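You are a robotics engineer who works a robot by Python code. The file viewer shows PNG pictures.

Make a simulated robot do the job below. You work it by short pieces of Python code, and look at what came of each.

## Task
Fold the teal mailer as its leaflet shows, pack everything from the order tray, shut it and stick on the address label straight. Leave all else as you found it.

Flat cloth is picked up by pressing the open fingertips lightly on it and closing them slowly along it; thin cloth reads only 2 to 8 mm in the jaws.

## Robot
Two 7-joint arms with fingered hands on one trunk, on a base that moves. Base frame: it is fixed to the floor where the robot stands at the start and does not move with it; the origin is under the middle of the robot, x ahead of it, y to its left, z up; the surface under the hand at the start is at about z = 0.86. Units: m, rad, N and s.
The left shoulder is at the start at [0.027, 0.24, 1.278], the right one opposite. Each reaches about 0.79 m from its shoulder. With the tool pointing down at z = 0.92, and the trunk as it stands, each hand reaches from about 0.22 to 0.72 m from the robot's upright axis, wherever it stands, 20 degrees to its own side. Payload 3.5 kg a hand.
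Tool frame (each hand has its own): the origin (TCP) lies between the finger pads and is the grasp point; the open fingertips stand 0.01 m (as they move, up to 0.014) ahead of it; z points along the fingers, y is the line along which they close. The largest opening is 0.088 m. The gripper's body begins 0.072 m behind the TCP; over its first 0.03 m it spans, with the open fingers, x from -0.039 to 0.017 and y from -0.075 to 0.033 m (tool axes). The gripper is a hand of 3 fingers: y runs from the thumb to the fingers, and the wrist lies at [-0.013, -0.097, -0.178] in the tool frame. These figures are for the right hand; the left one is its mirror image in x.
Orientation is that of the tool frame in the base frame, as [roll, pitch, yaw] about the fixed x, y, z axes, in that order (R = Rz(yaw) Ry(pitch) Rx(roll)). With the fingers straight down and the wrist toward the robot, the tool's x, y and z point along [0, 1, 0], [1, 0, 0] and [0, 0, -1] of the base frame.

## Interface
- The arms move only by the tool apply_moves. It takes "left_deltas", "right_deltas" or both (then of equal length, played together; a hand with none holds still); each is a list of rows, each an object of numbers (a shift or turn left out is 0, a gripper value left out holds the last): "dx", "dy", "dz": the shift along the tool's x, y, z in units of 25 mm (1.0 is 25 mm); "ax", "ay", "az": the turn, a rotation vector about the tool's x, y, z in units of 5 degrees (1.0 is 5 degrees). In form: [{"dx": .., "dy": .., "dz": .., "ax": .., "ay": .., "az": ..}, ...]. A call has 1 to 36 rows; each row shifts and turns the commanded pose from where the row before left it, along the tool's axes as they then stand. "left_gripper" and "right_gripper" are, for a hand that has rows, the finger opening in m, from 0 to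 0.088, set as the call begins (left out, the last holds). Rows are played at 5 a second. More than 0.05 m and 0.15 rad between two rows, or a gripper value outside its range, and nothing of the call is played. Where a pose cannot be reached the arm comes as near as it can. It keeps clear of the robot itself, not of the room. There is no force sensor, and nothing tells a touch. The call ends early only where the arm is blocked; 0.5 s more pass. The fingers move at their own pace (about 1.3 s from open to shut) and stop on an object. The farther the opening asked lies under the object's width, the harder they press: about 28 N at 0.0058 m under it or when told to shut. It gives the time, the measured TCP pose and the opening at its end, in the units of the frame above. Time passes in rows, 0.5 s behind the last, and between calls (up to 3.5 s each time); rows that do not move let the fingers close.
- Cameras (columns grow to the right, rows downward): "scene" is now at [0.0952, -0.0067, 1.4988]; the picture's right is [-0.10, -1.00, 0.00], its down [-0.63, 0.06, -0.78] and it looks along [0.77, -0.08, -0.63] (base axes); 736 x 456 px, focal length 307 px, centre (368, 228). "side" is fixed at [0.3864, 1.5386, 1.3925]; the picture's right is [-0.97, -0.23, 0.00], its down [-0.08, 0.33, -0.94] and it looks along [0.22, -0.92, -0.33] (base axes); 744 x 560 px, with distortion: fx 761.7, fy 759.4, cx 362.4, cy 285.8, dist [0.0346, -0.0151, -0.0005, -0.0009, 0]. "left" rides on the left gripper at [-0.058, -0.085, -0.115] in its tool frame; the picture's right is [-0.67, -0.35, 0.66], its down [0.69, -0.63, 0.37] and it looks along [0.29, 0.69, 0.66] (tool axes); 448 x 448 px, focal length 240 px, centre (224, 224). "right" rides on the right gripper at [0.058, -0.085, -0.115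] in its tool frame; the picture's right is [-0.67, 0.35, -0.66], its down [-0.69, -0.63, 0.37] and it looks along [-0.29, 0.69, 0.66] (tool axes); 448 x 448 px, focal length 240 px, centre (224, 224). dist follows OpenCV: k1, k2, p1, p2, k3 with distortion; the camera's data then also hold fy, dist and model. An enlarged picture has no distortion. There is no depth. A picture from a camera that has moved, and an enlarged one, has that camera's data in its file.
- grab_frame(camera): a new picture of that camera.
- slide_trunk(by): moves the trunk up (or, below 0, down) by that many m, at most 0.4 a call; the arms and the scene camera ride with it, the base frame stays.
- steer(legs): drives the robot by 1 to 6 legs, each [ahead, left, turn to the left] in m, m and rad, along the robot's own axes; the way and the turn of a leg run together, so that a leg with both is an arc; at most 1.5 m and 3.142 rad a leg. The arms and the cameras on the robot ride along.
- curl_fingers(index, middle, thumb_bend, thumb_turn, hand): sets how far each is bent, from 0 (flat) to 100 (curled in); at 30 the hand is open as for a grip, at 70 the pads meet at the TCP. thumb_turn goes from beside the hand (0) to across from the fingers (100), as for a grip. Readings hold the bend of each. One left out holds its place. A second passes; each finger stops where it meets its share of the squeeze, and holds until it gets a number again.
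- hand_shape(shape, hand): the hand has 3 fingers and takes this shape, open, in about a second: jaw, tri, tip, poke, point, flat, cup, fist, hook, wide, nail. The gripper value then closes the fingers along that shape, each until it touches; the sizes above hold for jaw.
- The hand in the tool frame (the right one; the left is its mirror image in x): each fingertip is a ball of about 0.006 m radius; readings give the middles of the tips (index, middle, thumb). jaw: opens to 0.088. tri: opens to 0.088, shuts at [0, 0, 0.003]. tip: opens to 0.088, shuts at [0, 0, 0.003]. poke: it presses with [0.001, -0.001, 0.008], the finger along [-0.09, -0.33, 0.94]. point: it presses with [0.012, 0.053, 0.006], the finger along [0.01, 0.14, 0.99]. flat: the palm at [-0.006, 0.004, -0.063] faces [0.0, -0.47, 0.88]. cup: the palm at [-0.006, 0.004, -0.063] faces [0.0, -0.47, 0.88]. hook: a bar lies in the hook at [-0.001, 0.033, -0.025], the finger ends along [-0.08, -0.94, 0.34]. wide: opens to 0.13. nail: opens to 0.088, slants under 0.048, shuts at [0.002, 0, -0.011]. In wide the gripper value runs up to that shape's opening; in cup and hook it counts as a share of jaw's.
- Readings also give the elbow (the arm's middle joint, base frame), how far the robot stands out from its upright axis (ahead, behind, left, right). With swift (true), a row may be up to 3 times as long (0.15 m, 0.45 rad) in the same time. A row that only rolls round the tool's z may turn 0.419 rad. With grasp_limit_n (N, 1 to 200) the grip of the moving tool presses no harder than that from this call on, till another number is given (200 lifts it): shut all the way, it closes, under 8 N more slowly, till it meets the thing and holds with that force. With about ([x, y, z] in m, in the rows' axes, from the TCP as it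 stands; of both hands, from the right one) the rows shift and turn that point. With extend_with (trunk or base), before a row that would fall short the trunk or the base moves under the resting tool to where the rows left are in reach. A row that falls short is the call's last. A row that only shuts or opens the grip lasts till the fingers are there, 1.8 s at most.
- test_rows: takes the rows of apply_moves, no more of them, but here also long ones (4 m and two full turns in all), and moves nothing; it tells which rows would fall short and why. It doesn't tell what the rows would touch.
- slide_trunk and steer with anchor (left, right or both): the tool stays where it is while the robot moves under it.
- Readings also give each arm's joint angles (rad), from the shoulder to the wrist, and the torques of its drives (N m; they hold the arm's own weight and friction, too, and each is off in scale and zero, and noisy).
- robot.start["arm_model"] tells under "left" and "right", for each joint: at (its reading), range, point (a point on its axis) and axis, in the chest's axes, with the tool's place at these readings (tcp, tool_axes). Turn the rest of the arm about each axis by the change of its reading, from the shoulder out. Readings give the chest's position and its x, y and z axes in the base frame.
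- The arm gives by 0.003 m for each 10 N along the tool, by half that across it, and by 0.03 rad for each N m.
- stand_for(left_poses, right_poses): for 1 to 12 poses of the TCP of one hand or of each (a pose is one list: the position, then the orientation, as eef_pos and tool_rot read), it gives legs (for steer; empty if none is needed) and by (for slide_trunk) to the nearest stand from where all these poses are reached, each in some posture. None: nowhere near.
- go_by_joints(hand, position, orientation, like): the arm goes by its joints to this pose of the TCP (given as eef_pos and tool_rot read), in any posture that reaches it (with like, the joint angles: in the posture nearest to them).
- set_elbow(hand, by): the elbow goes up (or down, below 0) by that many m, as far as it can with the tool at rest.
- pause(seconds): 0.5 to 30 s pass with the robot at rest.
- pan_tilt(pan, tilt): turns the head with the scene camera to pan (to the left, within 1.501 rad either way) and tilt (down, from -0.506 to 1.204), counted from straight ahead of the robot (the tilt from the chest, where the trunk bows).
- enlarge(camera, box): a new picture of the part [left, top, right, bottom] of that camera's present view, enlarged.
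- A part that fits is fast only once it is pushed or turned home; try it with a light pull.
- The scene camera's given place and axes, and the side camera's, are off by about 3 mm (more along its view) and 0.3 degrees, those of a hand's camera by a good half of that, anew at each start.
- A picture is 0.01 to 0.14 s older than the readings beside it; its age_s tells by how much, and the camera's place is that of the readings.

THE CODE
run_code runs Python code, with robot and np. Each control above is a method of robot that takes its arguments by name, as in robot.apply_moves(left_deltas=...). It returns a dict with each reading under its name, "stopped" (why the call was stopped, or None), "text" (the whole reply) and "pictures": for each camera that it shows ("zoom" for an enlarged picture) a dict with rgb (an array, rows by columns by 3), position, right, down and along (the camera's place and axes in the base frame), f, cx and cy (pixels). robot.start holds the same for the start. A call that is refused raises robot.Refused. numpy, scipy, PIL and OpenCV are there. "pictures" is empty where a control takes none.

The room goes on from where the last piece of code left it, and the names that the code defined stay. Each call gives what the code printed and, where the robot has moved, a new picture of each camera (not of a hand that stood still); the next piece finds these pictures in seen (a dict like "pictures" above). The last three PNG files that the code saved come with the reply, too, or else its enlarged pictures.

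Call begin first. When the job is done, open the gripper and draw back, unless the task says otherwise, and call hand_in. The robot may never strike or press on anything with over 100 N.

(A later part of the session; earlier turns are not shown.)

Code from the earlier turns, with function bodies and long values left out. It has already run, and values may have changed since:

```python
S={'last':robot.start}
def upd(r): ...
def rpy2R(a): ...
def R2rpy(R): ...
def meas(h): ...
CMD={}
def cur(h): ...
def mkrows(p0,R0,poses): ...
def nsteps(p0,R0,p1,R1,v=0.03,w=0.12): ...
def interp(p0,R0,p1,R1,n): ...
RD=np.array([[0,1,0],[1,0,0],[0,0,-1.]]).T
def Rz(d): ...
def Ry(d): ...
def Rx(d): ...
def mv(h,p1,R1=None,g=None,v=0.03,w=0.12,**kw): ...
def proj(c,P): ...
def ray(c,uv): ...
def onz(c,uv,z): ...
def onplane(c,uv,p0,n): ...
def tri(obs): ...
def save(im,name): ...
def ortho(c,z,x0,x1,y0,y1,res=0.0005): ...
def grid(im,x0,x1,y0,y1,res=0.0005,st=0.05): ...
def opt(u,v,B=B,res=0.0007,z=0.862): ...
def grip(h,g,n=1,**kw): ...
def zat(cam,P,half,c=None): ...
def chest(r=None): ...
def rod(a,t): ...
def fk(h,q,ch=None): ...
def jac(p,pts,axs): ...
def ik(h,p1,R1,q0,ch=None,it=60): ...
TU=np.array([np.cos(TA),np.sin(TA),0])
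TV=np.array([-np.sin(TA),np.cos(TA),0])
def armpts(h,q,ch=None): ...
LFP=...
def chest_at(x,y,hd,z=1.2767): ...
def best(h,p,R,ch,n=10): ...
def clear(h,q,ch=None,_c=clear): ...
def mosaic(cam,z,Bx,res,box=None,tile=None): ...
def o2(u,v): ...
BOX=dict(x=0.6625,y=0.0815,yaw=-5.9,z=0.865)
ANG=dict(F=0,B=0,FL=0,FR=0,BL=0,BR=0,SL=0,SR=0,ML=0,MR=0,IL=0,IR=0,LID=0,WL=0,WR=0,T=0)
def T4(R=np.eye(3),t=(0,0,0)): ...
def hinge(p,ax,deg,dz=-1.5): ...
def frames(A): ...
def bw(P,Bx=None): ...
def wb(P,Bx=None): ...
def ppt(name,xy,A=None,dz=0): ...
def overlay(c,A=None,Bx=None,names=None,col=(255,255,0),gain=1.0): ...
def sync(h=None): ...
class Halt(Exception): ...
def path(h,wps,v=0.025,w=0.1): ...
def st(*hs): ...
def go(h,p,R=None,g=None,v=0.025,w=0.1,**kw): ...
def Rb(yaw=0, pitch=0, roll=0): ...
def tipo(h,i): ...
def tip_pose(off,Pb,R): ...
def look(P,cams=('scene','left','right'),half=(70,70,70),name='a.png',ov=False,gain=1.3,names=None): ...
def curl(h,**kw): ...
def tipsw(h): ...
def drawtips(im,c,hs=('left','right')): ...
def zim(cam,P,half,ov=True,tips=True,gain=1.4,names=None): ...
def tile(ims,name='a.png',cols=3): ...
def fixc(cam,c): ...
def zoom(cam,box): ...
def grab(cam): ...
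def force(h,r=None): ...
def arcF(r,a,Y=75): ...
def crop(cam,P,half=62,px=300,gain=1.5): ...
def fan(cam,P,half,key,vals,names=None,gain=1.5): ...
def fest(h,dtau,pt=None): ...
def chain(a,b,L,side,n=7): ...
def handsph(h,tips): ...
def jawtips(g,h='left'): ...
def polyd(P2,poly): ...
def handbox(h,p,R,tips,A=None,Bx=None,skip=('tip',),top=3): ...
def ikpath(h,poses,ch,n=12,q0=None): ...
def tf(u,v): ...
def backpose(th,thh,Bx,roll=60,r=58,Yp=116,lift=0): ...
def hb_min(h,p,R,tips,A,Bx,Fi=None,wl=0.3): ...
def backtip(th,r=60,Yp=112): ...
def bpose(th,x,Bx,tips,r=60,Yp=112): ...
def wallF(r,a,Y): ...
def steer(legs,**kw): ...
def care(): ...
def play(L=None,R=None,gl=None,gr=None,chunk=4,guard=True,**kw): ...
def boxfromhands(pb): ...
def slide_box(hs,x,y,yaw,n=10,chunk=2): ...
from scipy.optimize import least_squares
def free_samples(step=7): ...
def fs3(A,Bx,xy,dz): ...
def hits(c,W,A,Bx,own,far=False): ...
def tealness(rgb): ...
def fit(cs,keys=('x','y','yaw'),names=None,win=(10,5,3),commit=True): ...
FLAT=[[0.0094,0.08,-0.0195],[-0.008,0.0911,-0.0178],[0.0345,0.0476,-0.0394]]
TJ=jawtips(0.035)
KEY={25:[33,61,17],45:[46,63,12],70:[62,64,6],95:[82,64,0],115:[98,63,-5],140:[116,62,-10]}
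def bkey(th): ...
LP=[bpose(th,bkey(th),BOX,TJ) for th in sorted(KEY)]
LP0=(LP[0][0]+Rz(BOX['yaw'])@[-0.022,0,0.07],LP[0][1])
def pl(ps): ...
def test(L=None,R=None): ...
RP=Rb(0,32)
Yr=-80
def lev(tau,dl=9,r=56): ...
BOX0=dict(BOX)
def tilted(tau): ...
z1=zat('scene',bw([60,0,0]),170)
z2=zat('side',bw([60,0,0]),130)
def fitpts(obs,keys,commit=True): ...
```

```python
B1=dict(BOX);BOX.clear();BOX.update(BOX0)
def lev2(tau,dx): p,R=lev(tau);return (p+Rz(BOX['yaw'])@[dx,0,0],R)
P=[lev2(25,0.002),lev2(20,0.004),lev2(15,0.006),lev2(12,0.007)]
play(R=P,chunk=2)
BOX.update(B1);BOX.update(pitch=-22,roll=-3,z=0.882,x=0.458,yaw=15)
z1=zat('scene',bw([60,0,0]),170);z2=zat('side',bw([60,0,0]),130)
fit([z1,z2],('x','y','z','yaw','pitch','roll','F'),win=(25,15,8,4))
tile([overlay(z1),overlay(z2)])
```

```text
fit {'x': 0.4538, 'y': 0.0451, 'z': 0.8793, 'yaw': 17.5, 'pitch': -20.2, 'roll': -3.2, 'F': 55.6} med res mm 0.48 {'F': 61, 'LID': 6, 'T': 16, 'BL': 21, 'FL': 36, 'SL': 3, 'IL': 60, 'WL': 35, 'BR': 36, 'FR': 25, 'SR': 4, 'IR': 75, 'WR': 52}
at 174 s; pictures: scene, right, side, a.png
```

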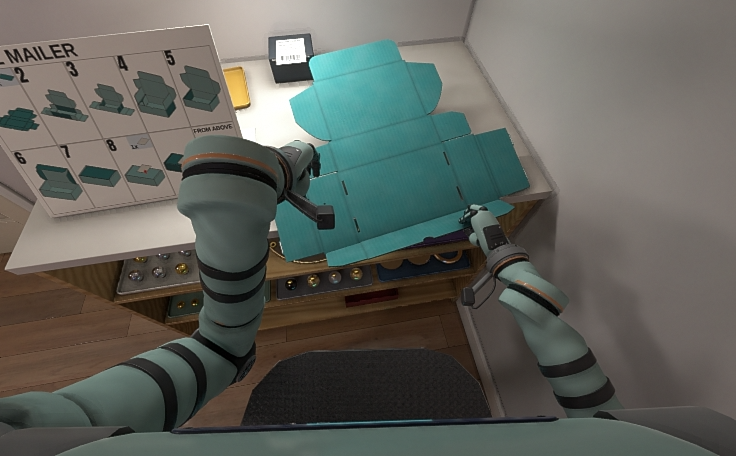

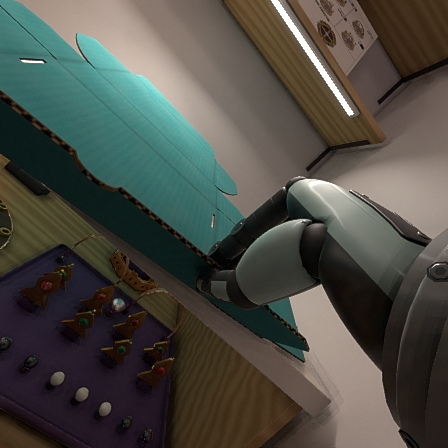

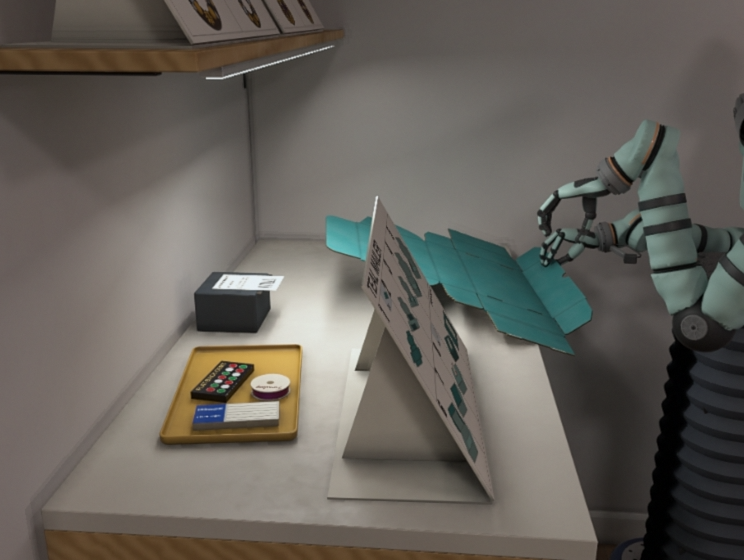

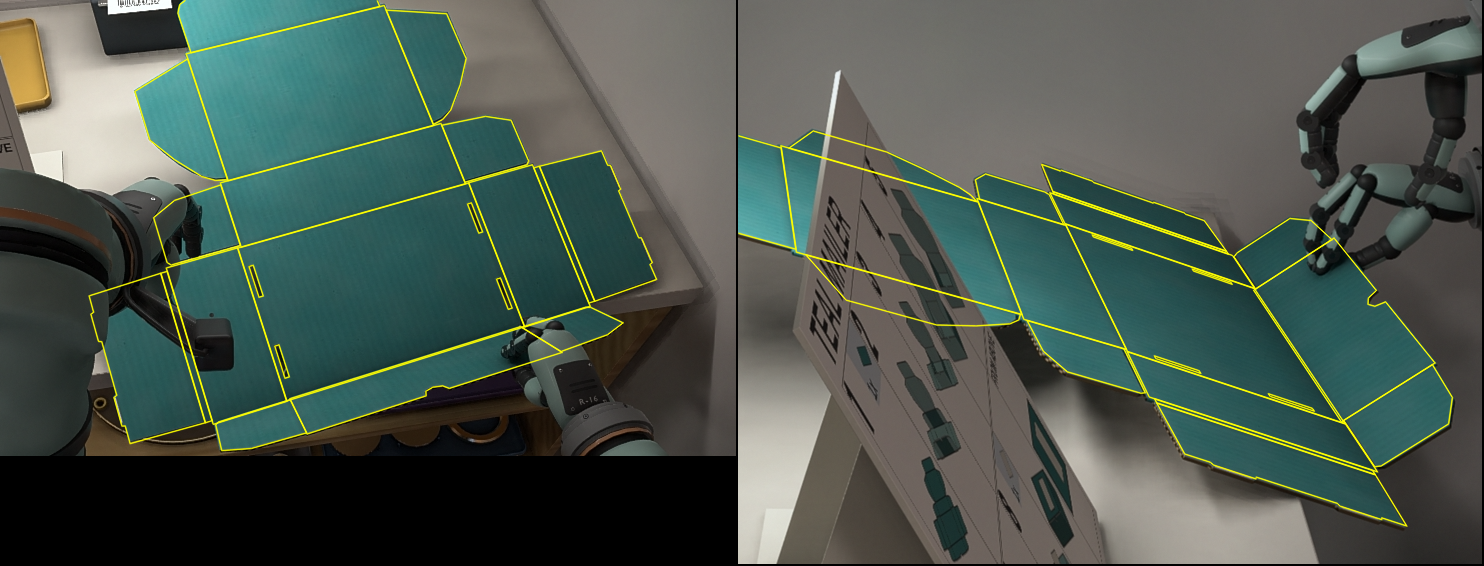

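```python
def RB3(Bx=None):
    Bx=Bx or BOX;return Rz(Bx['yaw'])@Ry(Bx.get('pitch',0))@Rx(Bx.get('roll',0))
def bpose(th,x,Bx,tips,r=60,Yp=112,gap=0):
    R=RB3(Bx)@Ry(-(x[0]-90))@Rz(x[2])@Rx(-x[1])@RD
    off=(np.array(tips[0])+np.array(tips[1]))/2;t=np.radians(th)
    return bw(backtip(th,r,Yp)+gap*np.array([np.sin(t),0,-np.cos(t)]),Bx)-R@off,R
def leafc(h,p,R): 
    W=p+R@[0.013*(1 if h=='left' else -1),-0.097,-0.178];return (np.linalg.norm(W-LFP,axis=1).min()-0.05).round(3)
pI,RI=bpose(-2,[10,61,14],BOX,TJ,gap=3)
print(handbox('left',pI,RI,TJ,top=5,skip=()),leafc('left',pI,RI))
for d in ([0.3,1,0.1],[0.35,1,0.4],[0.4,1,0.7]):
    d=RB3()@(np.array(d)/np.linalg.norm(d));print(d)
    for s in (0.015,0.03,0.045,0.06,0.08): print('  ',s,handbox('left',pI+d*s,RI,TJ,top=3,skip=()),leafc('left',pI+d*s,RI))
```

```text
[('B:tip', 3), ('LID:tip', 4), ('BL:tip', 5), ('WL:tip', 5), ('WL:fing', 6)] 0.063
[-0.0456  0.9893  0.1387]
   0.015 [('BL:tip', 1), ('B:tip', 1), ('WL:tip', 3)] 0.058
   0.03 [('BL:tip', 0), ('WL:tip', 4), ('BL:fdist', 7)] 0.054
   0.045 [('BL:tip', -1), ('BL:fdist', 6), ('WL:tip', 9)] 0.052
   0.06 [('BL:tip', -1), ('BL:fdist', 10), ('WL:tip', 17)] 0.051
   0.08 [('BL:tip', 11), ('BL:fdist', 21), ('WL:tip', 28)] 0.05
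[-0.0943  0.9152  0.3919]
   0.015 [('BL:tip', -3), ('B:tip', -3), ('WL:tip', -1)] 0.061
   0.03 [('BL:tip', -7), ('BL:fdist', -1), ('WL:tip', 0)] 0.059
   0.045 [('BL:fdist', -2), ('BL:tip', -2), ('BL:fing', 4)] 0.059
   0.06 [('BL:tip', 4), ('BL:fdist', 6), ('BL:fing', 13)] 0.062
   0.08 [('BL:tip', 17), ('BL:fdist', 21), ('BL:fing', 27)] 0.064
[-0.129   0.8059  0.5778]
   0.015 [('B:tip', -6), ('BL:tip', -6), ('WL:tip', -3)] 0.063
   0.03 [('BL:fdist', -7), ('BL:tip', -2), ('BL:fing', -1)] 0.064
   0.045 [('BL:fdist', 1), ('BL:fing', 3), ('BL:tip', 7)] 0.066
   0.06 [('BL:fdist', 11), ('BL:fing', 13), ('BL:tip', 15)] 0.07
   0.08 [('BL:fdist', 27), ('BL:tip', 28), ('BL:fing', 30)] 0.075
at 174 s; pictures: none, as the robot has not moved
```

```python
d=RB3()@(np.array([0.45,1,-0.06])/np.linalg.norm([0.45,1,-0.06]))
pre=pI+d*0.085
P=path('left',[(pre+[-0.03,-0.03,0.09],RI),(pre+[0,0,0.03],RI),(pre,RI)],v=0.025,w=0.12)
for p,R in P[::2]+[P[-1]]: print(wb(p).round(0),handbox('left',p,R,TJ,top=2,skip=()),leafc('left',p,R))
test(L=P)
```

```text
[ 15. 183. 168.] [('SL:tip', 152), ('ML:tip', 153)] 0.35
[ 37. 180. 158.] [('SL:tip', 139), ('ML:tip', 140)] 0.317
[ 59. 177. 149.] [('SL:tip', 126), ('BL:tip', 126)] 0.282
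[ 81. 173. 139.] [('BL:tip', 114), ('BL:fdist', 115)] 0.246
[103. 170. 130.] [('BL:fing', 101), ('BL:fdist', 102)] 0.21
[125. 167. 120.] [('BL:fing', 88), ('BL:fdist', 89)] 0.174
[147. 164. 110.] [('BL:fing', 76), ('BL:fdist', 78)] 0.139
[169. 160. 101.] [('WL:fing', 68), ('BL:fing', 69)] 0.108
[179. 176.  55.] [('WL:fing', 32), ('WL:fdist', 32)] 0.068
[178. 185.  19.] [('WL:tip', 19), ('WL:fdist', 24)] 0.041
[173. 185.   5.] [('WL:tip', 25), ('BL:tip', 26)] 0.033
every row is in reach
at 174 s; pictures: scene, side
```

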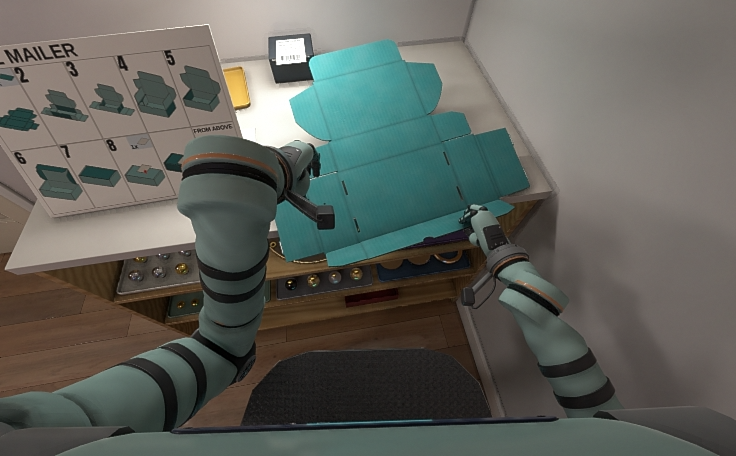

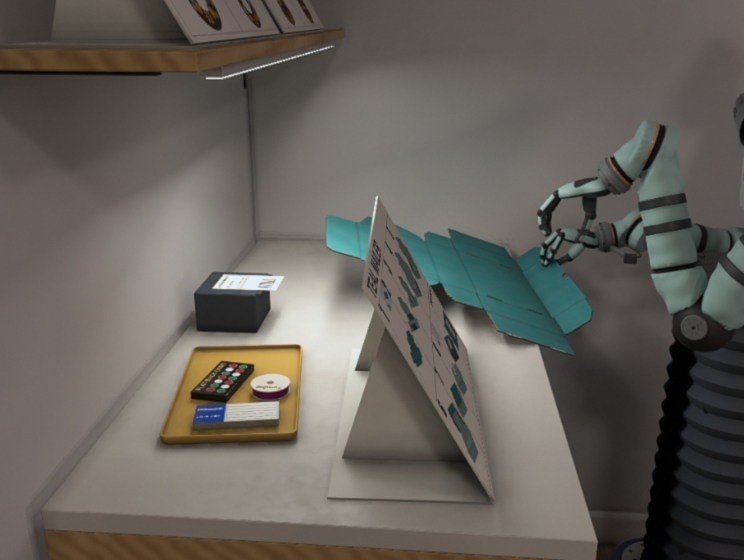

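```python
pre=pI+d*0.066
P=path('left',[(pre+[-0.03,-0.025,0.08],RI),(pre+[0,0,0.03],RI),(pre,RI)],v=0.025,w=0.12)
print([handbox('left',p,R,TJ,top=1,skip=()) for p,R in P[-4:]])
play(L=P,gl=0.035,chunk=2);st('left')
tile([zim('scene',bw([150,130,0]),80),zim('left',bw([150,130,0]),110)])
```

```text
[[('WL:fing', 24)], [('WL:fdist', 13)], [('WL:tip', 9)], [('BL:tip', 13)]]
left {'wall': 0.516, 'leaf': 0.019, 'shelf': 0.288, 'back': 0.395, 'tab': 0.069} rows 18 of 20
Traceback (most recent call last):
  File "code52", line 5, in <module>
    play(L=P,gl=0.035,chunk=2);st('left')
    ~~~~^^^^^^^^^^^^^^^^^^^^^^
  File "code41", line 32, in play
    if min(c['wall'],c['leaf'],c['shelf'],c['back'])<S.get('margin',0.02): print(h,c,'rows',i,'of',n);raise Halt('clearance')
                                                                                                      ^^^^^^^^^^^^^^^^^^^^^^^
Halt: clearance
at 184 s; pictures: scene, left, side
```

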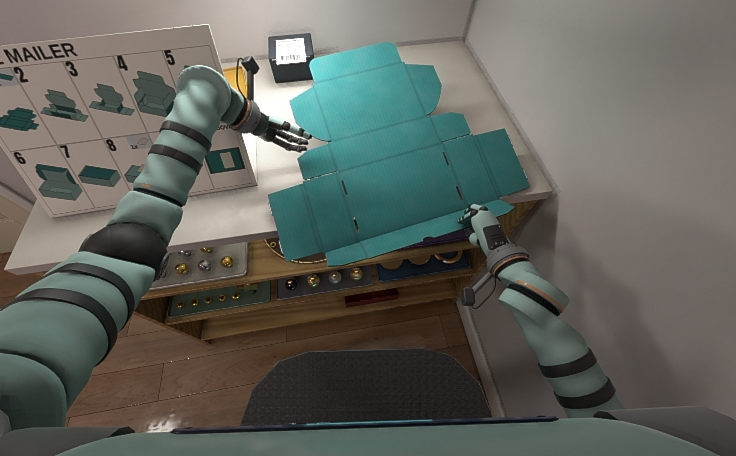

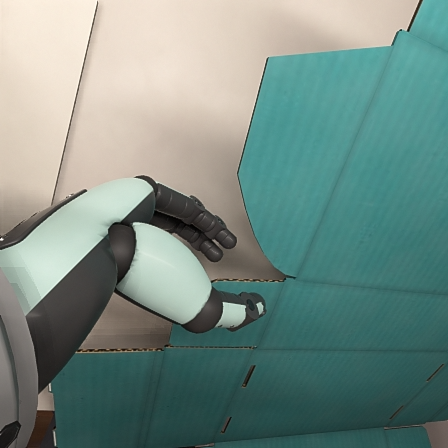

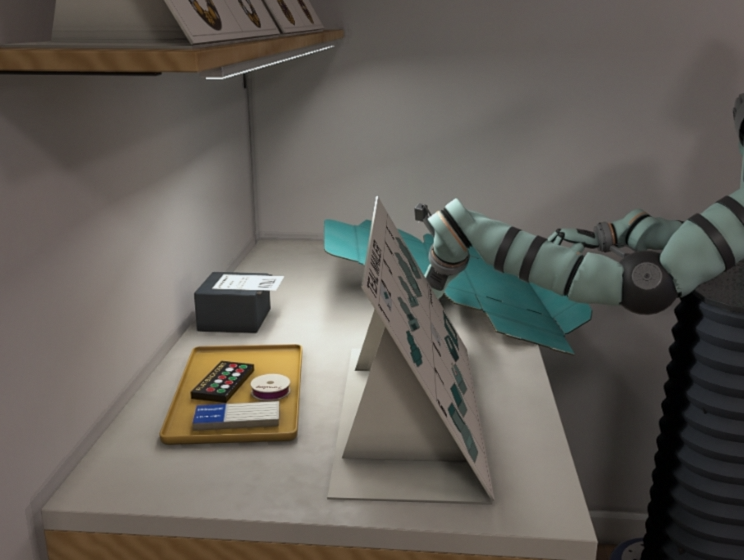

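```python
S['margin']=0.012
play(L=path('left',[(pI+RB3()@[0,0,-0.001],RI)],v=0.015),chunk=2);st('left')
z1=zat('scene',bw([60,0,0]),170);z2=zat('left',bw([150,100,0]),200)
fit([z1,z2],('x','y','z','yaw','pitch','roll','F'))
tile([zim('scene',bw([150,130,0]),70),zim('left',bw([150,130,0]),90)])
```

```text
left box [138.3 108.9   7.4] m-cmd [-0.1  1.  -1. ] rot [ 0.3  0.1 -0. ] w 0.0352 [54.0, 54.0, 54.0, 100.0] tips [[146.0, 110.0, -16.3], [132.9, 116.8, -17.2], [133.4, 100.0, 29.1]] wall 0.452 leaf 0.061
fit {'x': 0.4549, 'y': 0.0462, 'z': 0.88, 'yaw': 16.7, 'pitch': -19.3, 'roll': -2.7, 'F': 55.5} med res mm 0.65 {'F': 30, 'LID': 2, 'T': 5, 'BL': 21, 'FL': 18, 'SL': 5, 'IL': 38, 'WL': 33, 'BR': 18, 'FR': 16, 'SR': 4, 'IR': 44, 'WR': 30}
at 186 s; pictures: scene, left, side, a.png
```

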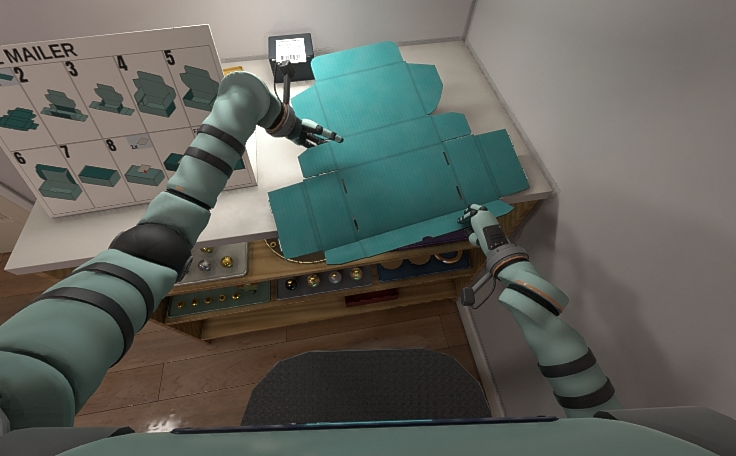

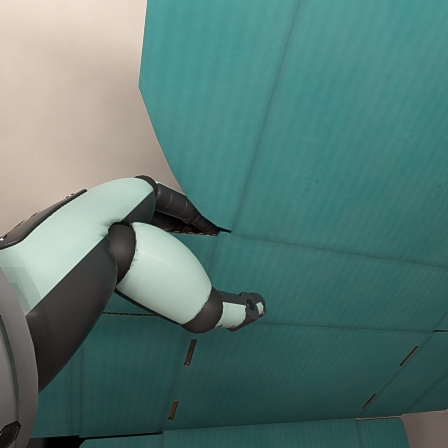

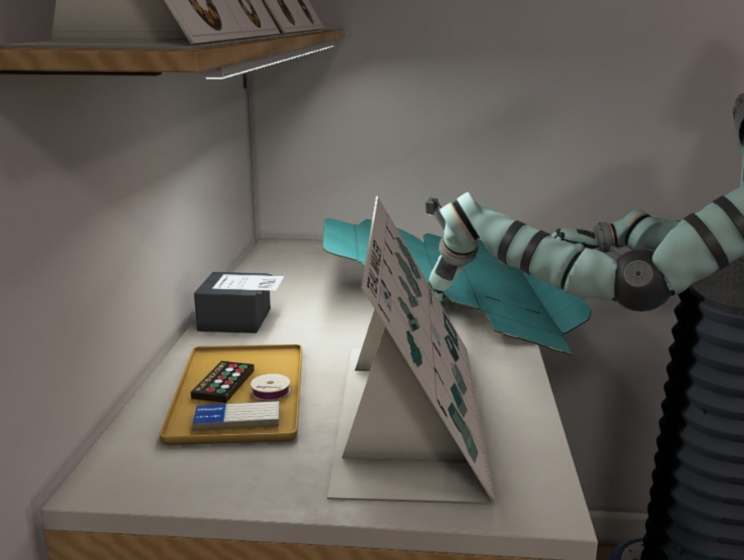

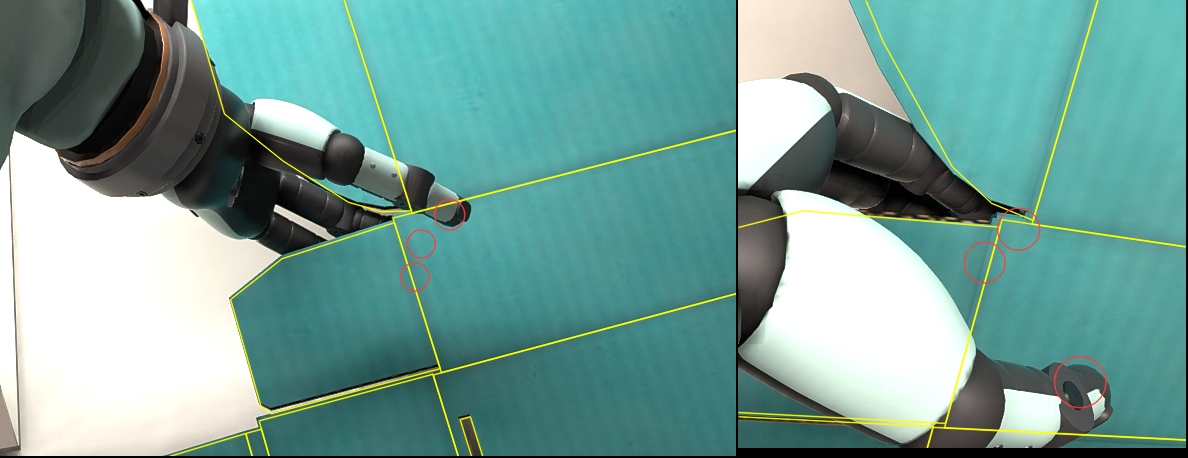

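```python
sync()
p,R=CMD['left'];pb=wb(p);pb[2]=-1.5
play(L=path('left',[(bw(pb),None)],v=0.004)+[(bw(pb),R)]*2,gl=0.0,grasp_limit_n=10,chunk=8);st()
BOX0=dict(x=0.472,y=0.040,yaw=13.0,z=0.8635)
BT=tilted(11)
pbl=wb(CMD['left'][0]);pbr=wb(CMD['right'][0]);Rr=RB3().T@CMD['right'][1]
RL=bpose(25,KEY[25],BOX0,TJ)[1]
tl=(bw(pbl,BT),RL);tr=(bw(pbr,BT),Rz(BT['yaw'])@Ry(-37)@RD)
print(handbox('left',*tl,jawtips(0.003),Bx=BT,top=5),leafc('left',*tl))
n=6
play(L=interp(*CMD['left'],*tl,n),R=interp(*CMD['right'],*tr,n),chunk=2);st()
BOX.update(BT)
z1=zat('scene',bw([60,0,0]),170);z2=zat('left',bw([150,100,0]),200)
fit([z1,z2],('x','y','z','yaw','pitch','roll','F','B'),win=(15,8,4))
tile([overlay(z1),overlay(z2)])
```

```text
left box [135.7 109.9  -1.1] m-cmd [0.2 0.1 0.5] rot [-0.1  0.1  0.1] w 0.0003 [69.0, 70.0, 70.0, 100.0] tips [[139.3, 105.4, -7.0], [127.4, 113.5, -8.6], [133.5, 106.5, 4.2]] wall 0.452 leaf 0.053
right box [-106.5  -81.5   42.4] m-cmd [ 0.2 -0.1 -0.2] rot [ 0.  -0.  -0.1] w 0.0 [70.0, 71.0, 67.0, 100.0] tips [[-103.9, -75.6, 40.0], [-102.8, -90.9, 40.8], [-114.4, -80.7, 37.3]] wall 0.1 leaf 0.439
[('B:fdist', 3), ('BL:fdist', 4), ('LID:fdist', 5), ('WL:fdist', 5), ('BL:fing', 5)] 0.054
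left box [151.7  91.2 -27.2] m-cmd [ 0.8 -0.4  1.6] rot [-0.7  0.3 -0. ] w 0.0003 [69.0, 71.0, 70.0, 100.0] tips [[155.2, 87.2, -34.4], [144.5, 95.0, -33.3], [150.1, 87.0, -21.8]] wall 0.437 leaf 0.051
right box [-93.6 -87.8  46.9] m-cmd [-0.2 -0.9  1.3] rot [ 0.2  0.  -0.4] w 0.0 [70.0, 71.0, 67.0, 100.0] tips [[-91.1, -81.7, 44.1], [-90.9, -96.9, 44.3], [-103.3, -86.0, 42.1]] wall 0.071 leaf 0.436
fit {'x': 0.4723, 'y': 0.0397, 'z': 0.8737, 'yaw': 13.1, 'pitch': -10.4, 'roll': -0.8, 'F': 51.4, 'B': 4.1} med res mm 0.47 {'F': 31, 'LID': 4, 'T': 15, 'BL': 19, 'FL': 18, 'SL': 3, 'IL': 39, 'WL': 21, 'BR': 18, 'FR': 12, 'SR': 2, 'IR': 38, 'WR': 29}
at 191 s; pictures: scene, right, left, side, a.png
```

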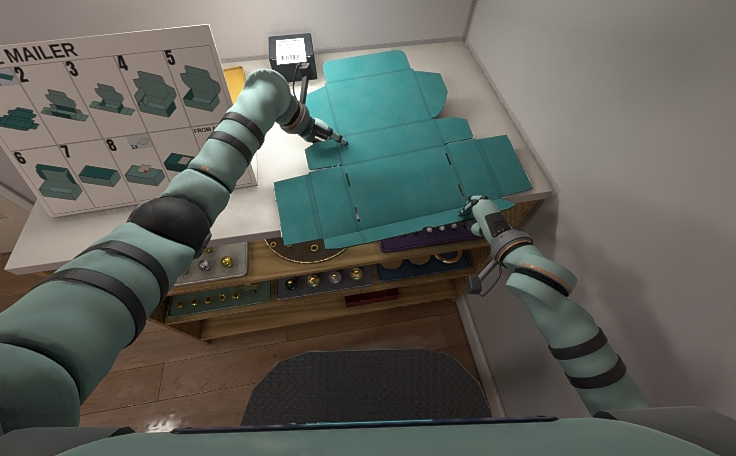

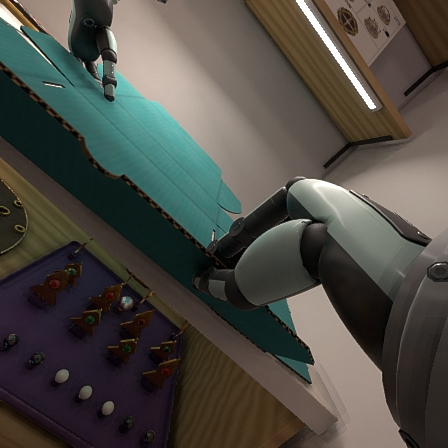

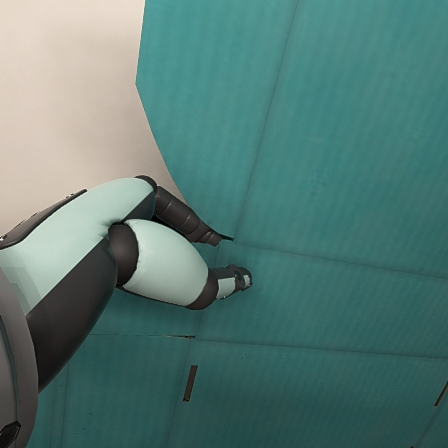

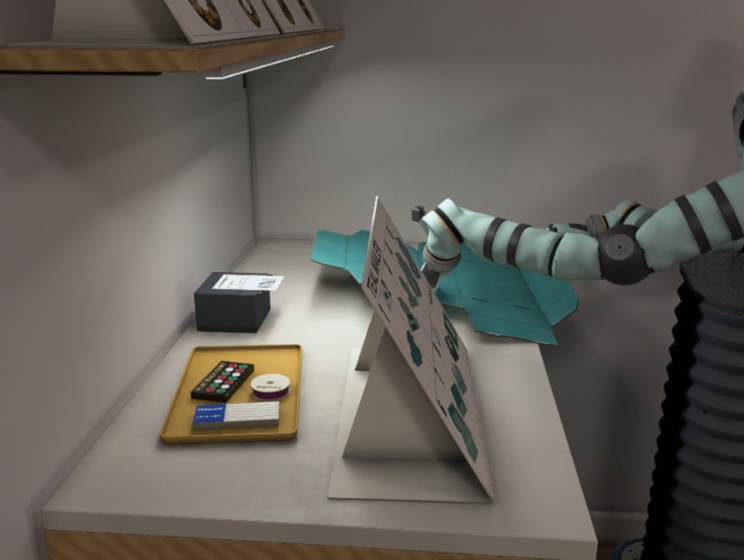

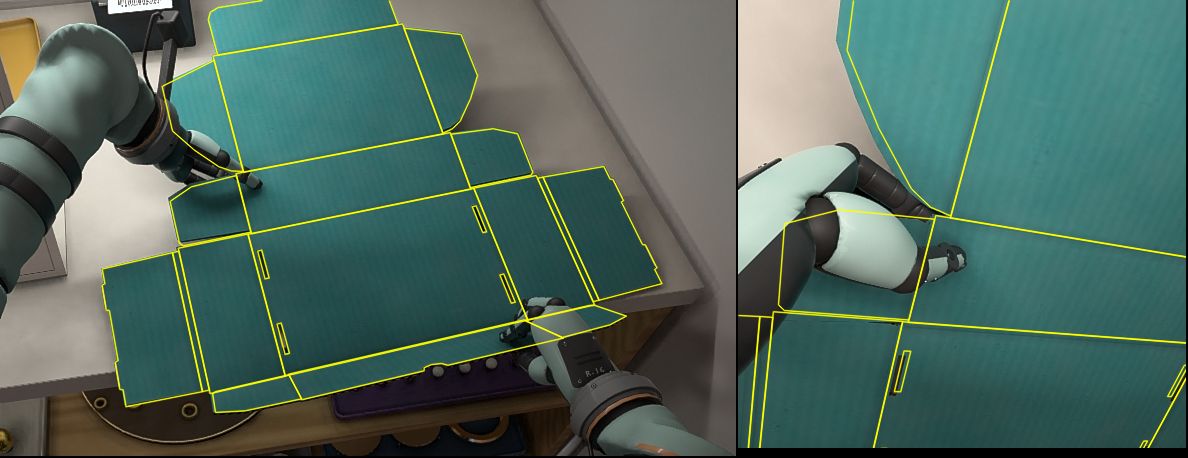

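```python
sync('right')
play(R=[CMD['right']]*3,gr=0.04,grasp_limit_n=200)
p,R=CMD['right']
play(R=path('right',[(p-R[:,2]*0.04,None)]),chunk=2)
B1=dict(BOX);BOX.clear();BOX.update(BOX0)
RH=Rb(3,4)
def hold(X,Y,z,R=None):
    R=RH if R is None else R;return (bw([X,Y,z])-R@FLAT[1],R)
play(R=path('right',[(bw([-100,-30,110]),Rb(0,15))]),chunk=2)
upd(robot.hand_shape(shape='flat',hand='right'));upd(robot.pause(seconds=0.8))
play(R=path('right',[hold(15,20,40)]),chunk=2);st()
BOX.update(B1)
z1=zat('scene',bw([60,0,0]),170);z2=zat('left',bw([150,100,0]),200)
fit([z1,z2],('x','y','z','yaw','pitch','roll','F','B'),win=(15,8,4))
tile([overlay(z1),overlay(z2)])
```

```text
left box [132.3 109.4  35.6] m-cmd [ 0.9 -0.3  0.4] rot [-0.5  0.3  0.1] w 0.0003 [69.0, 70.0, 70.0, 100.0] tips [[137.7, 106.0, 31.6], [126.0, 113.1, 26.4], [127.6, 106.5, 38.9]] wall 0.435 leaf 0.052
right box [-73.9  22.7  13.6] m-cmd [ 1.2 -0.3 -2.3] rot [-0.2  0.4  0.1] w 0.0 [0.0, 0.0, 70.0, 0.0] tips [[5.6, 36.5, 38.5], [13.7, 18.2, 36.6], [-31.5, 59.4, 54.7]] wall 0.128 leaf 0.308
fit {'x': 0.4715, 'y': 0.0403, 'z': 0.8733, 'yaw': 12.5, 'pitch': -9.4, 'roll': -0.4, 'F': 49.5, 'B': 4.8} med res mm 0.56 {'F': 12, 'LID': 4, 'T': 16, 'BL': 19, 'FL': 18, 'SL': 3, 'IL': 39, 'WL': 23, 'BR': 18, 'FR': 16, 'SR': 2, 'IR': 38, 'WR': 29}
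at 201 s; pictures: scene, right, side, a.png
```

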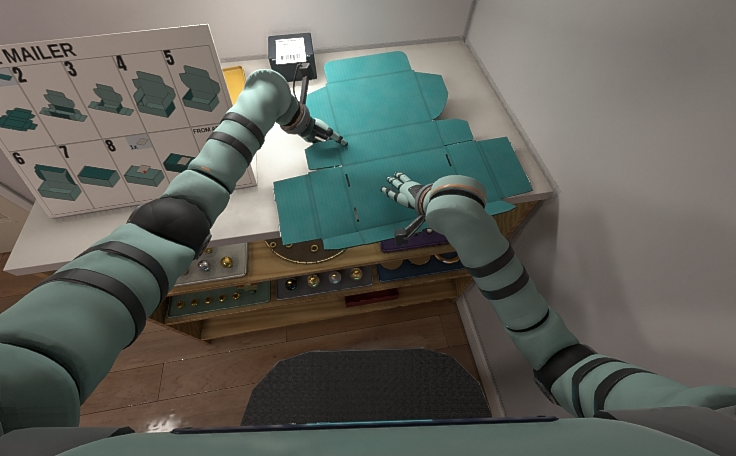

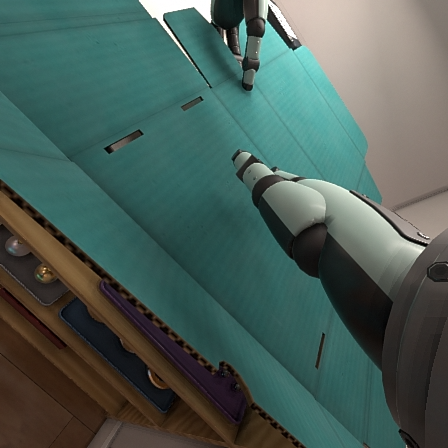

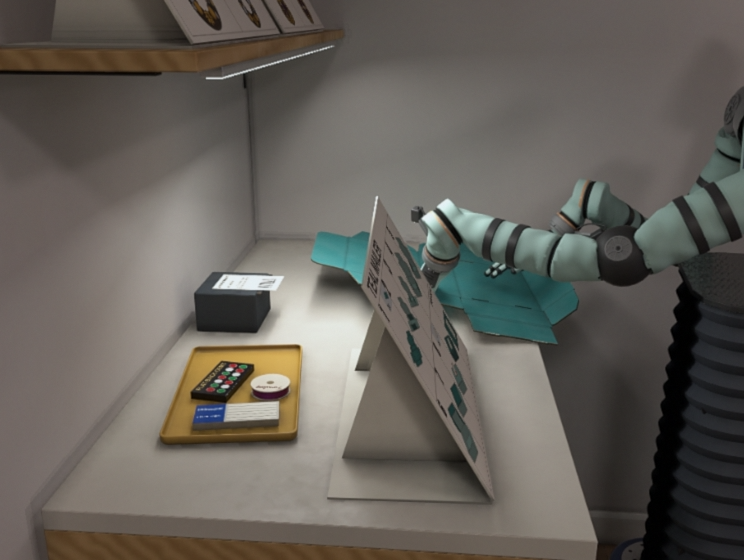

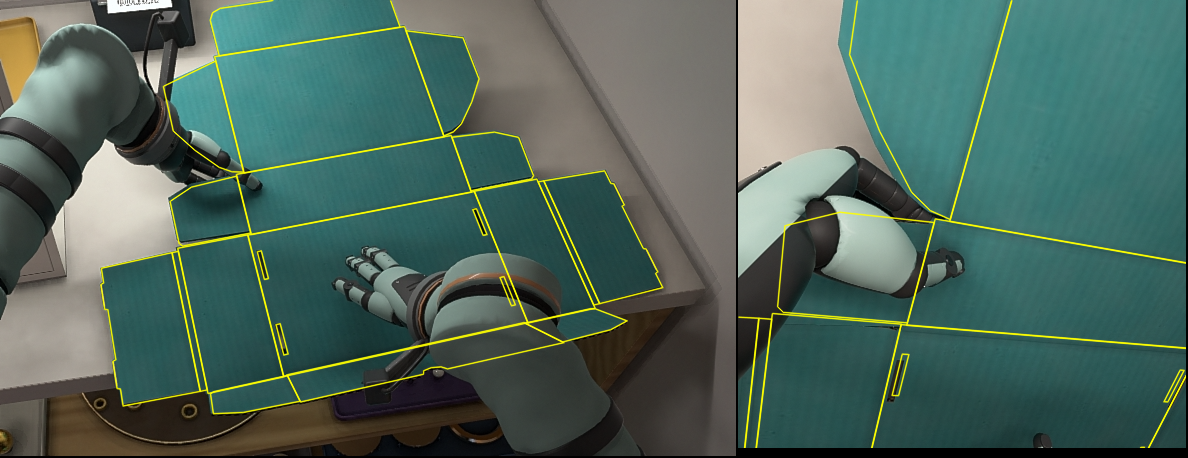

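```python
BOX.clear();BOX.update(x=0.4722,y=0.0403,yaw=12.5,z=0.8635);BOX0=dict(BOX)
def lpin(th,r=56.5,Yp=109.5):
    t=np.radians(th);x=bkey(th)
    R=RB3()@Ry(-(x[0]-90))@Rz(x[2])@Rx(-x[1])@RD
    return bw([79.7+r*np.cos(t),Yp,-1.5+r*np.sin(t)]),R
sync('left')
play(R=path('right',[hold(15,20,22)]),chunk=2)
n=4
play(L=interp(*CMD['left'],*lpin(40),n),R=interp(*CMD['right'],*hold(15,20,2),n),chunk=2,grasp_limit_n=25);st()
print(S['last']['right_fingertips'],S['last']['right_joint torques'])
ANG.update(B=40,F=48)
z1=zat('scene',bw([60,0,0]),170);z2=zat('side',bw([60,0,0]),130)
fit([z1,z2],('x','y','yaw','pitch','roll','z','F','B','LID'),win=(15,8,4),commit=False)
tile([overlay(z1),overlay(z2)])
```

```text
left box [123.8 110.9  32.9] m-cmd [ 0.5  1.6 -1.9] rot [ 0.1 -0.1  0.2] w 0.0003 [69.0, 70.0, 71.0, 100.0] tips [[130.6, 105.9, 29.5], [119.0, 114.5, 22.4], [121.2, 108.7, 34.8]] wall 0.438 leaf 0.061
right box [-72.9  23.2 -21.9] m-cmd [1.9 1.1 0.2] rot [ 0.4 -1.4 -0.1] w 0.0 [0.0, 0.0, 70.0, 0.0] tips [[5.9, 37.9, 8.3], [18.0, 19.4, 8.0], [-32.1, 60.0, 20.6]] wall 0.121 leaf 0.303
[[0.0099, 0.082, -0.0226], [-0.0093, 0.0929, -0.0212], [0.0343, 0.0468, -0.0383]] [3.61, 1.03, 0.07, 1.39, 0.18, -0.33, -0.07]
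fit {'x': 0.4717, 'y': 0.0404, 'yaw': 13.2, 'pitch': -3.9, 'roll': -0.1, 'z': 0.8656, 'F': 50.0, 'B': 26.0, 'LID': -3.7} med res mm 0.54 {'F': 14, 'LID': 4, 'T': 17, 'BL': 26, 'FL': 26, 'SL': 4, 'IL': 77, 'WL': 18, 'BR': 33, 'FR': 16, 'SR': 1, 'IR': 38, 'WR': 41}
at 203 s; pictures: scene, right, left, side, a.png
```

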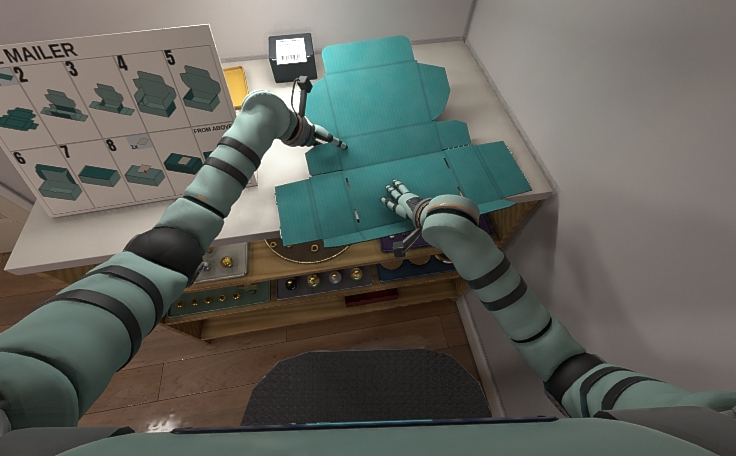

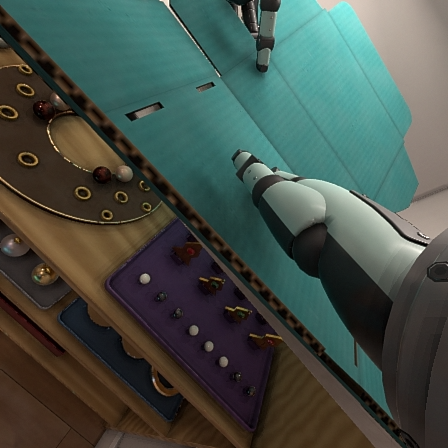

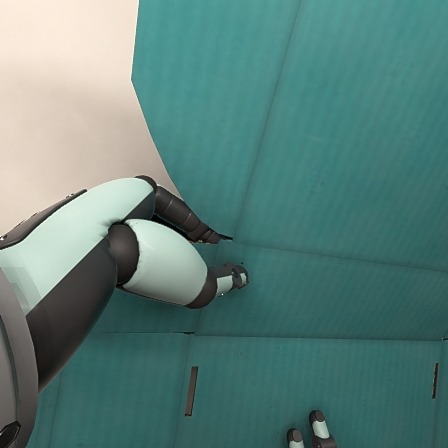

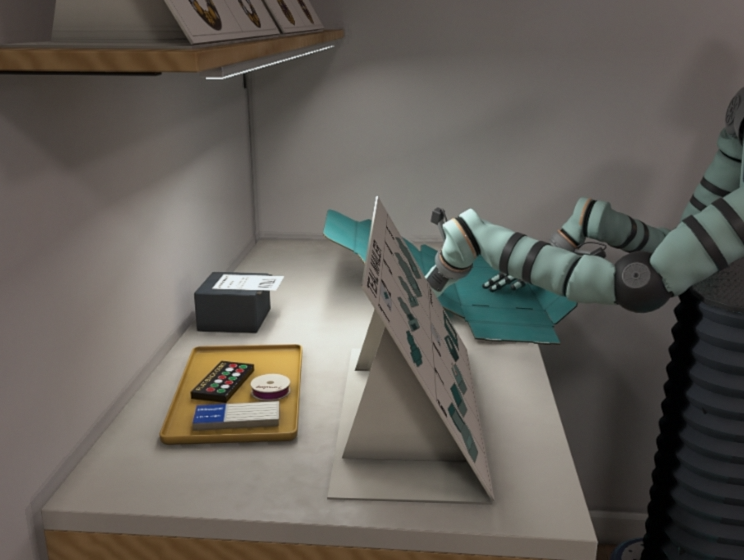

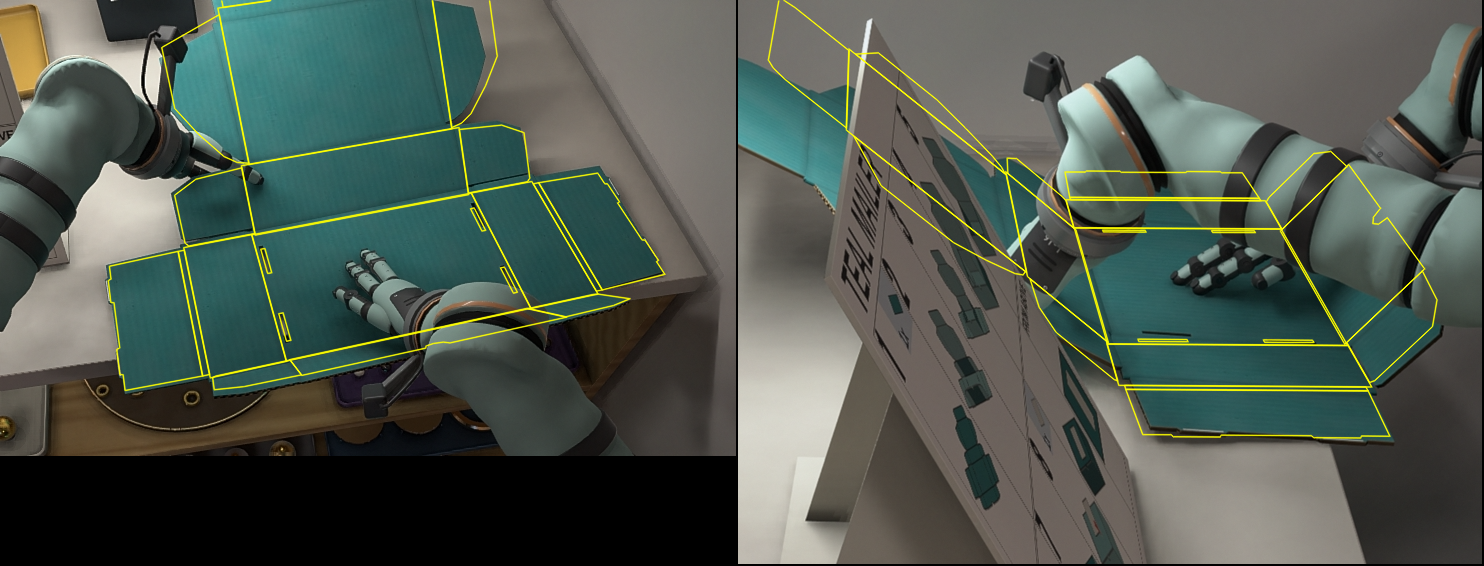

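```python
play(R=path('right',[hold(18,20,-5)],v=0.004))
play(L=[lpin(t,55.5) for t in (46,53,60,67)],chunk=2);st()
play(L=[lpin(t,55.5) for t in (74,81,88,95)],chunk=2);st()
ANG.update(B=92,LID=0)
z1=zat('scene',bw([40,0,60]),190);z2=zat('side',bw([40,0,100]),150)
fit([z1,z2],('x','y','yaw','pitch','roll','z','F','B','LID'),win=(15,8,4),commit=False)
tile([overlay(z1),overlay(z2)])
```

```text
left box [100.7 111.1  50. ] m-cmd [-1.   1.5  0.4] rot [ 0.6 -0.5  0.2] w 0.0003 [71.0, 70.0, 71.0, 100.0] tips [[105.5, 106.8, 51.3], [100.5, 114.7, 36.2], [95.0, 110.7, 50.2]] wall 0.435 leaf 0.085
right box [-70.   22.8 -25.4] m-cmd [1.8 0.7 3.7] rot [ 0.7 -2.4 -0.2] w 0.0807 [1.0, 0.0, 70.0, 0.0] tips [[6.8, 37.2, 4.0], [17.9, 18.2, 1.4], [-29.9, 59.4, 18.0]] wall 0.119 leaf 0.302
left box [ 74.8 111.4  54.8] m-cmd [-0.5  1.8  1. ] rot [ 0.2 -0.8  0. ] w 0.0003 [71.0, 70.0, 70.0, 100.0] tips [[76.1, 106.2, 56.7], [79.4, 114.8, 42.3], [68.7, 111.3, 51.7]] wall 0.433 leaf 0.099
right box [-70.   23.6 -25.3] m-cmd [1.6 1.5 3.8] rot [ 0.6 -2.5 -0. ] w 0.0 [0.0, 0.0, 70.0, 0.0] tips [[7.7, 38.6, 4.7], [17.8, 20.2, 2.3], [-30.1, 60.5, 18.0]] wall 0.119 leaf 0.302
fit {'x': 0.4702, 'y': 0.0412, 'yaw': 13.5, 'pitch': 0.0, 'roll': 0.1, 'z': 0.8625, 'F': 51.0, 'B': 92.0, 'LID': -0.5} med res mm 0.79 {'base': 1, 'F': 15, 'LID': 3, 'T': 46, 'BL': 19, 'FL': 20, 'SL': 13, 'IL': 69, 'WL': 43, 'BR': 31, 'FR': 12, 'SR': 10, 'IR': 58, 'WR': 42}
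at 208 s; pictures: scene, right, left, side, a.png
```

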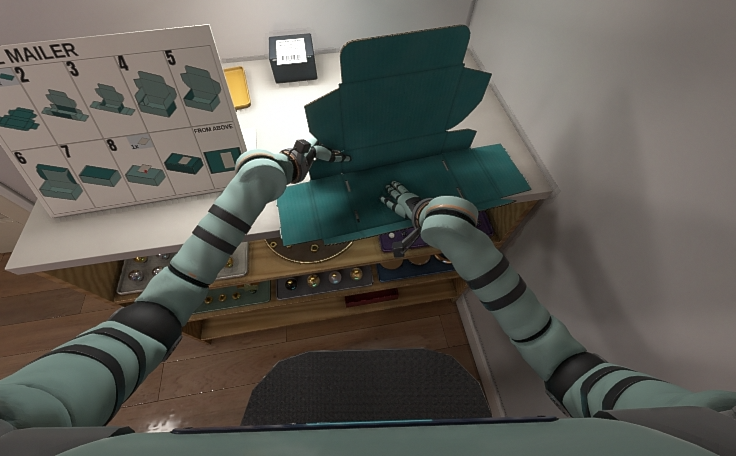

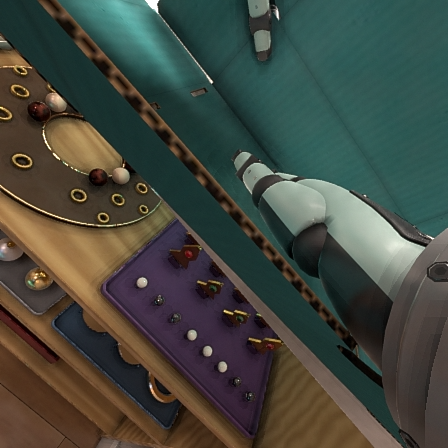

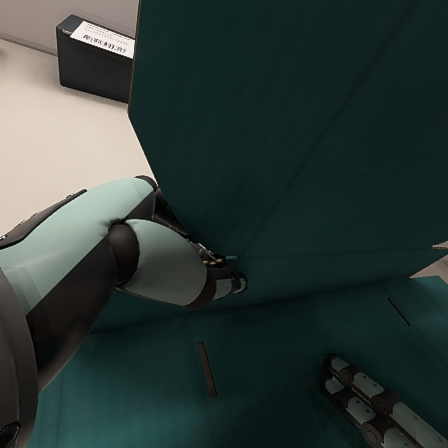

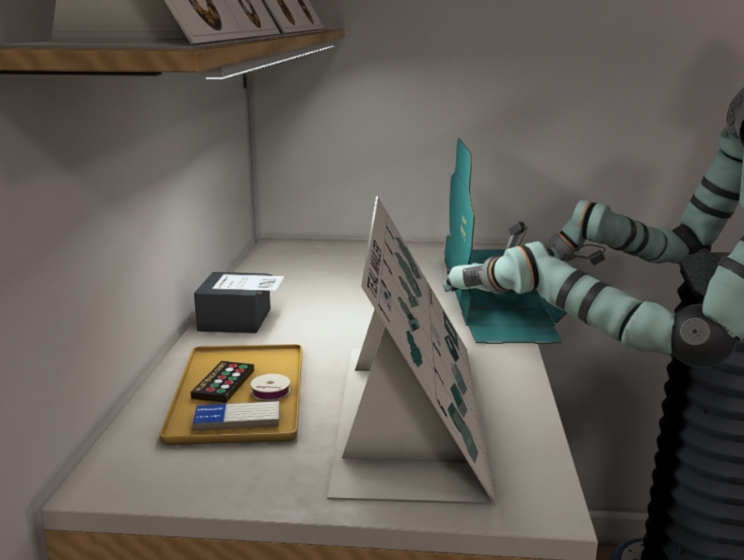

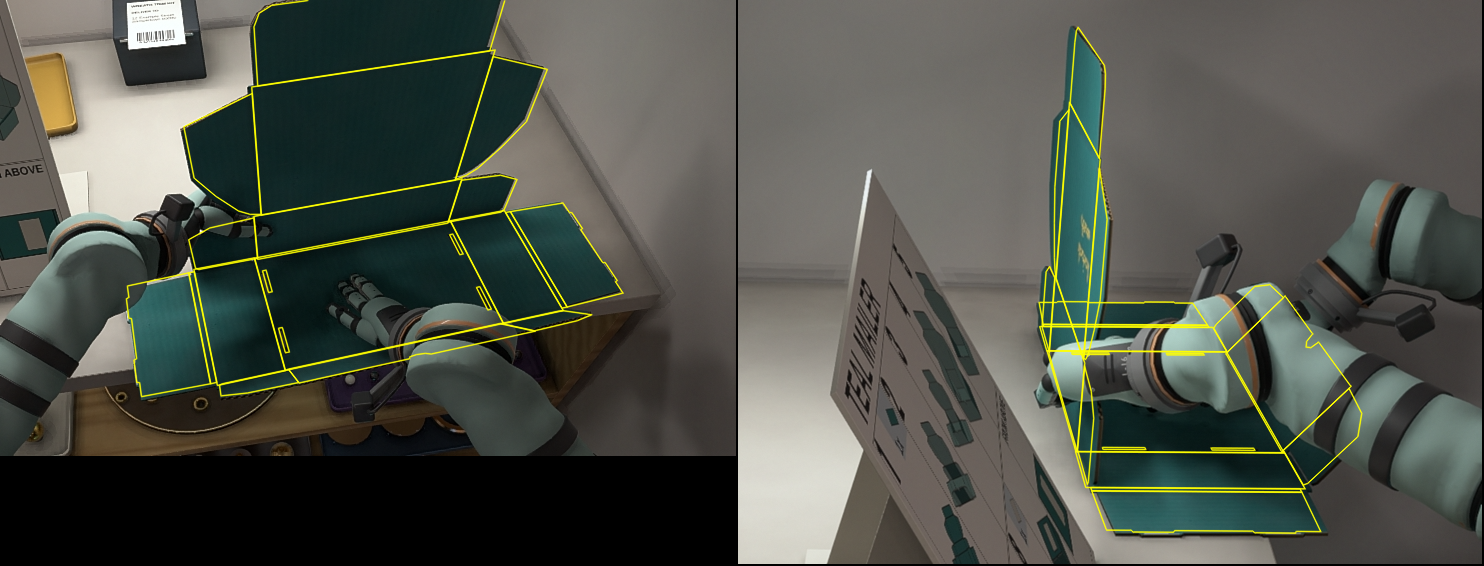

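```python
BOX.update(x=0.4705,y=0.041,yaw=13.3)
play(L=[lpin(t,55.5) for t in (102,109,116,123)],chunk=2);st()
ANG.update(B=120)
z2=zat('side',bw([0,0,100]),150);z1=zat('scene',bw([0,0,60]),190)
fit([z1,z2],('x','y','yaw','B','LID'),win=(15,8,4))
tile([overlay(z1),overlay(z2)])
```

```text
left box [ 50.4 110.3  46.6] m-cmd [0.7 1.  1.6] rot [ 0.2 -1.1  0.4] w 0.0003 [71.0, 69.0, 70.0, 100.0] tips [[50.4, 105.0, 48.6], [60.5, 111.8, 38.7], [44.9, 110.1, 42.2]] wall 0.431 leaf 0.11
right box [-68.1  23.4 -25.4] m-cmd [1.7 1.4 3.7] rot [ 0.5 -2.5  0. ] w 0.0 [0.0, 0.0, 70.0, 0.0] tips [[9.8, 37.4, 4.6], [18.6, 18.9, 1.0], [-27.7, 59.8, 17.9]] wall 0.118 leaf 0.303
fit {'x': 0.4707, 'y': 0.0422, 'yaw': 13.5, 'B': 122.2, 'LID': -0.7} med res mm 0.72 {'base': 1, 'F': 16, 'LID': 3, 'T': 85, 'BL': 10, 'FL': 18, 'SL': 11, 'IL': 55, 'WL': 43, 'BR': 33, 'FR': 31, 'SR': 12, 'IR': 50, 'WR': 53}
at 210 s; pictures: scene, left, side, a.png
```

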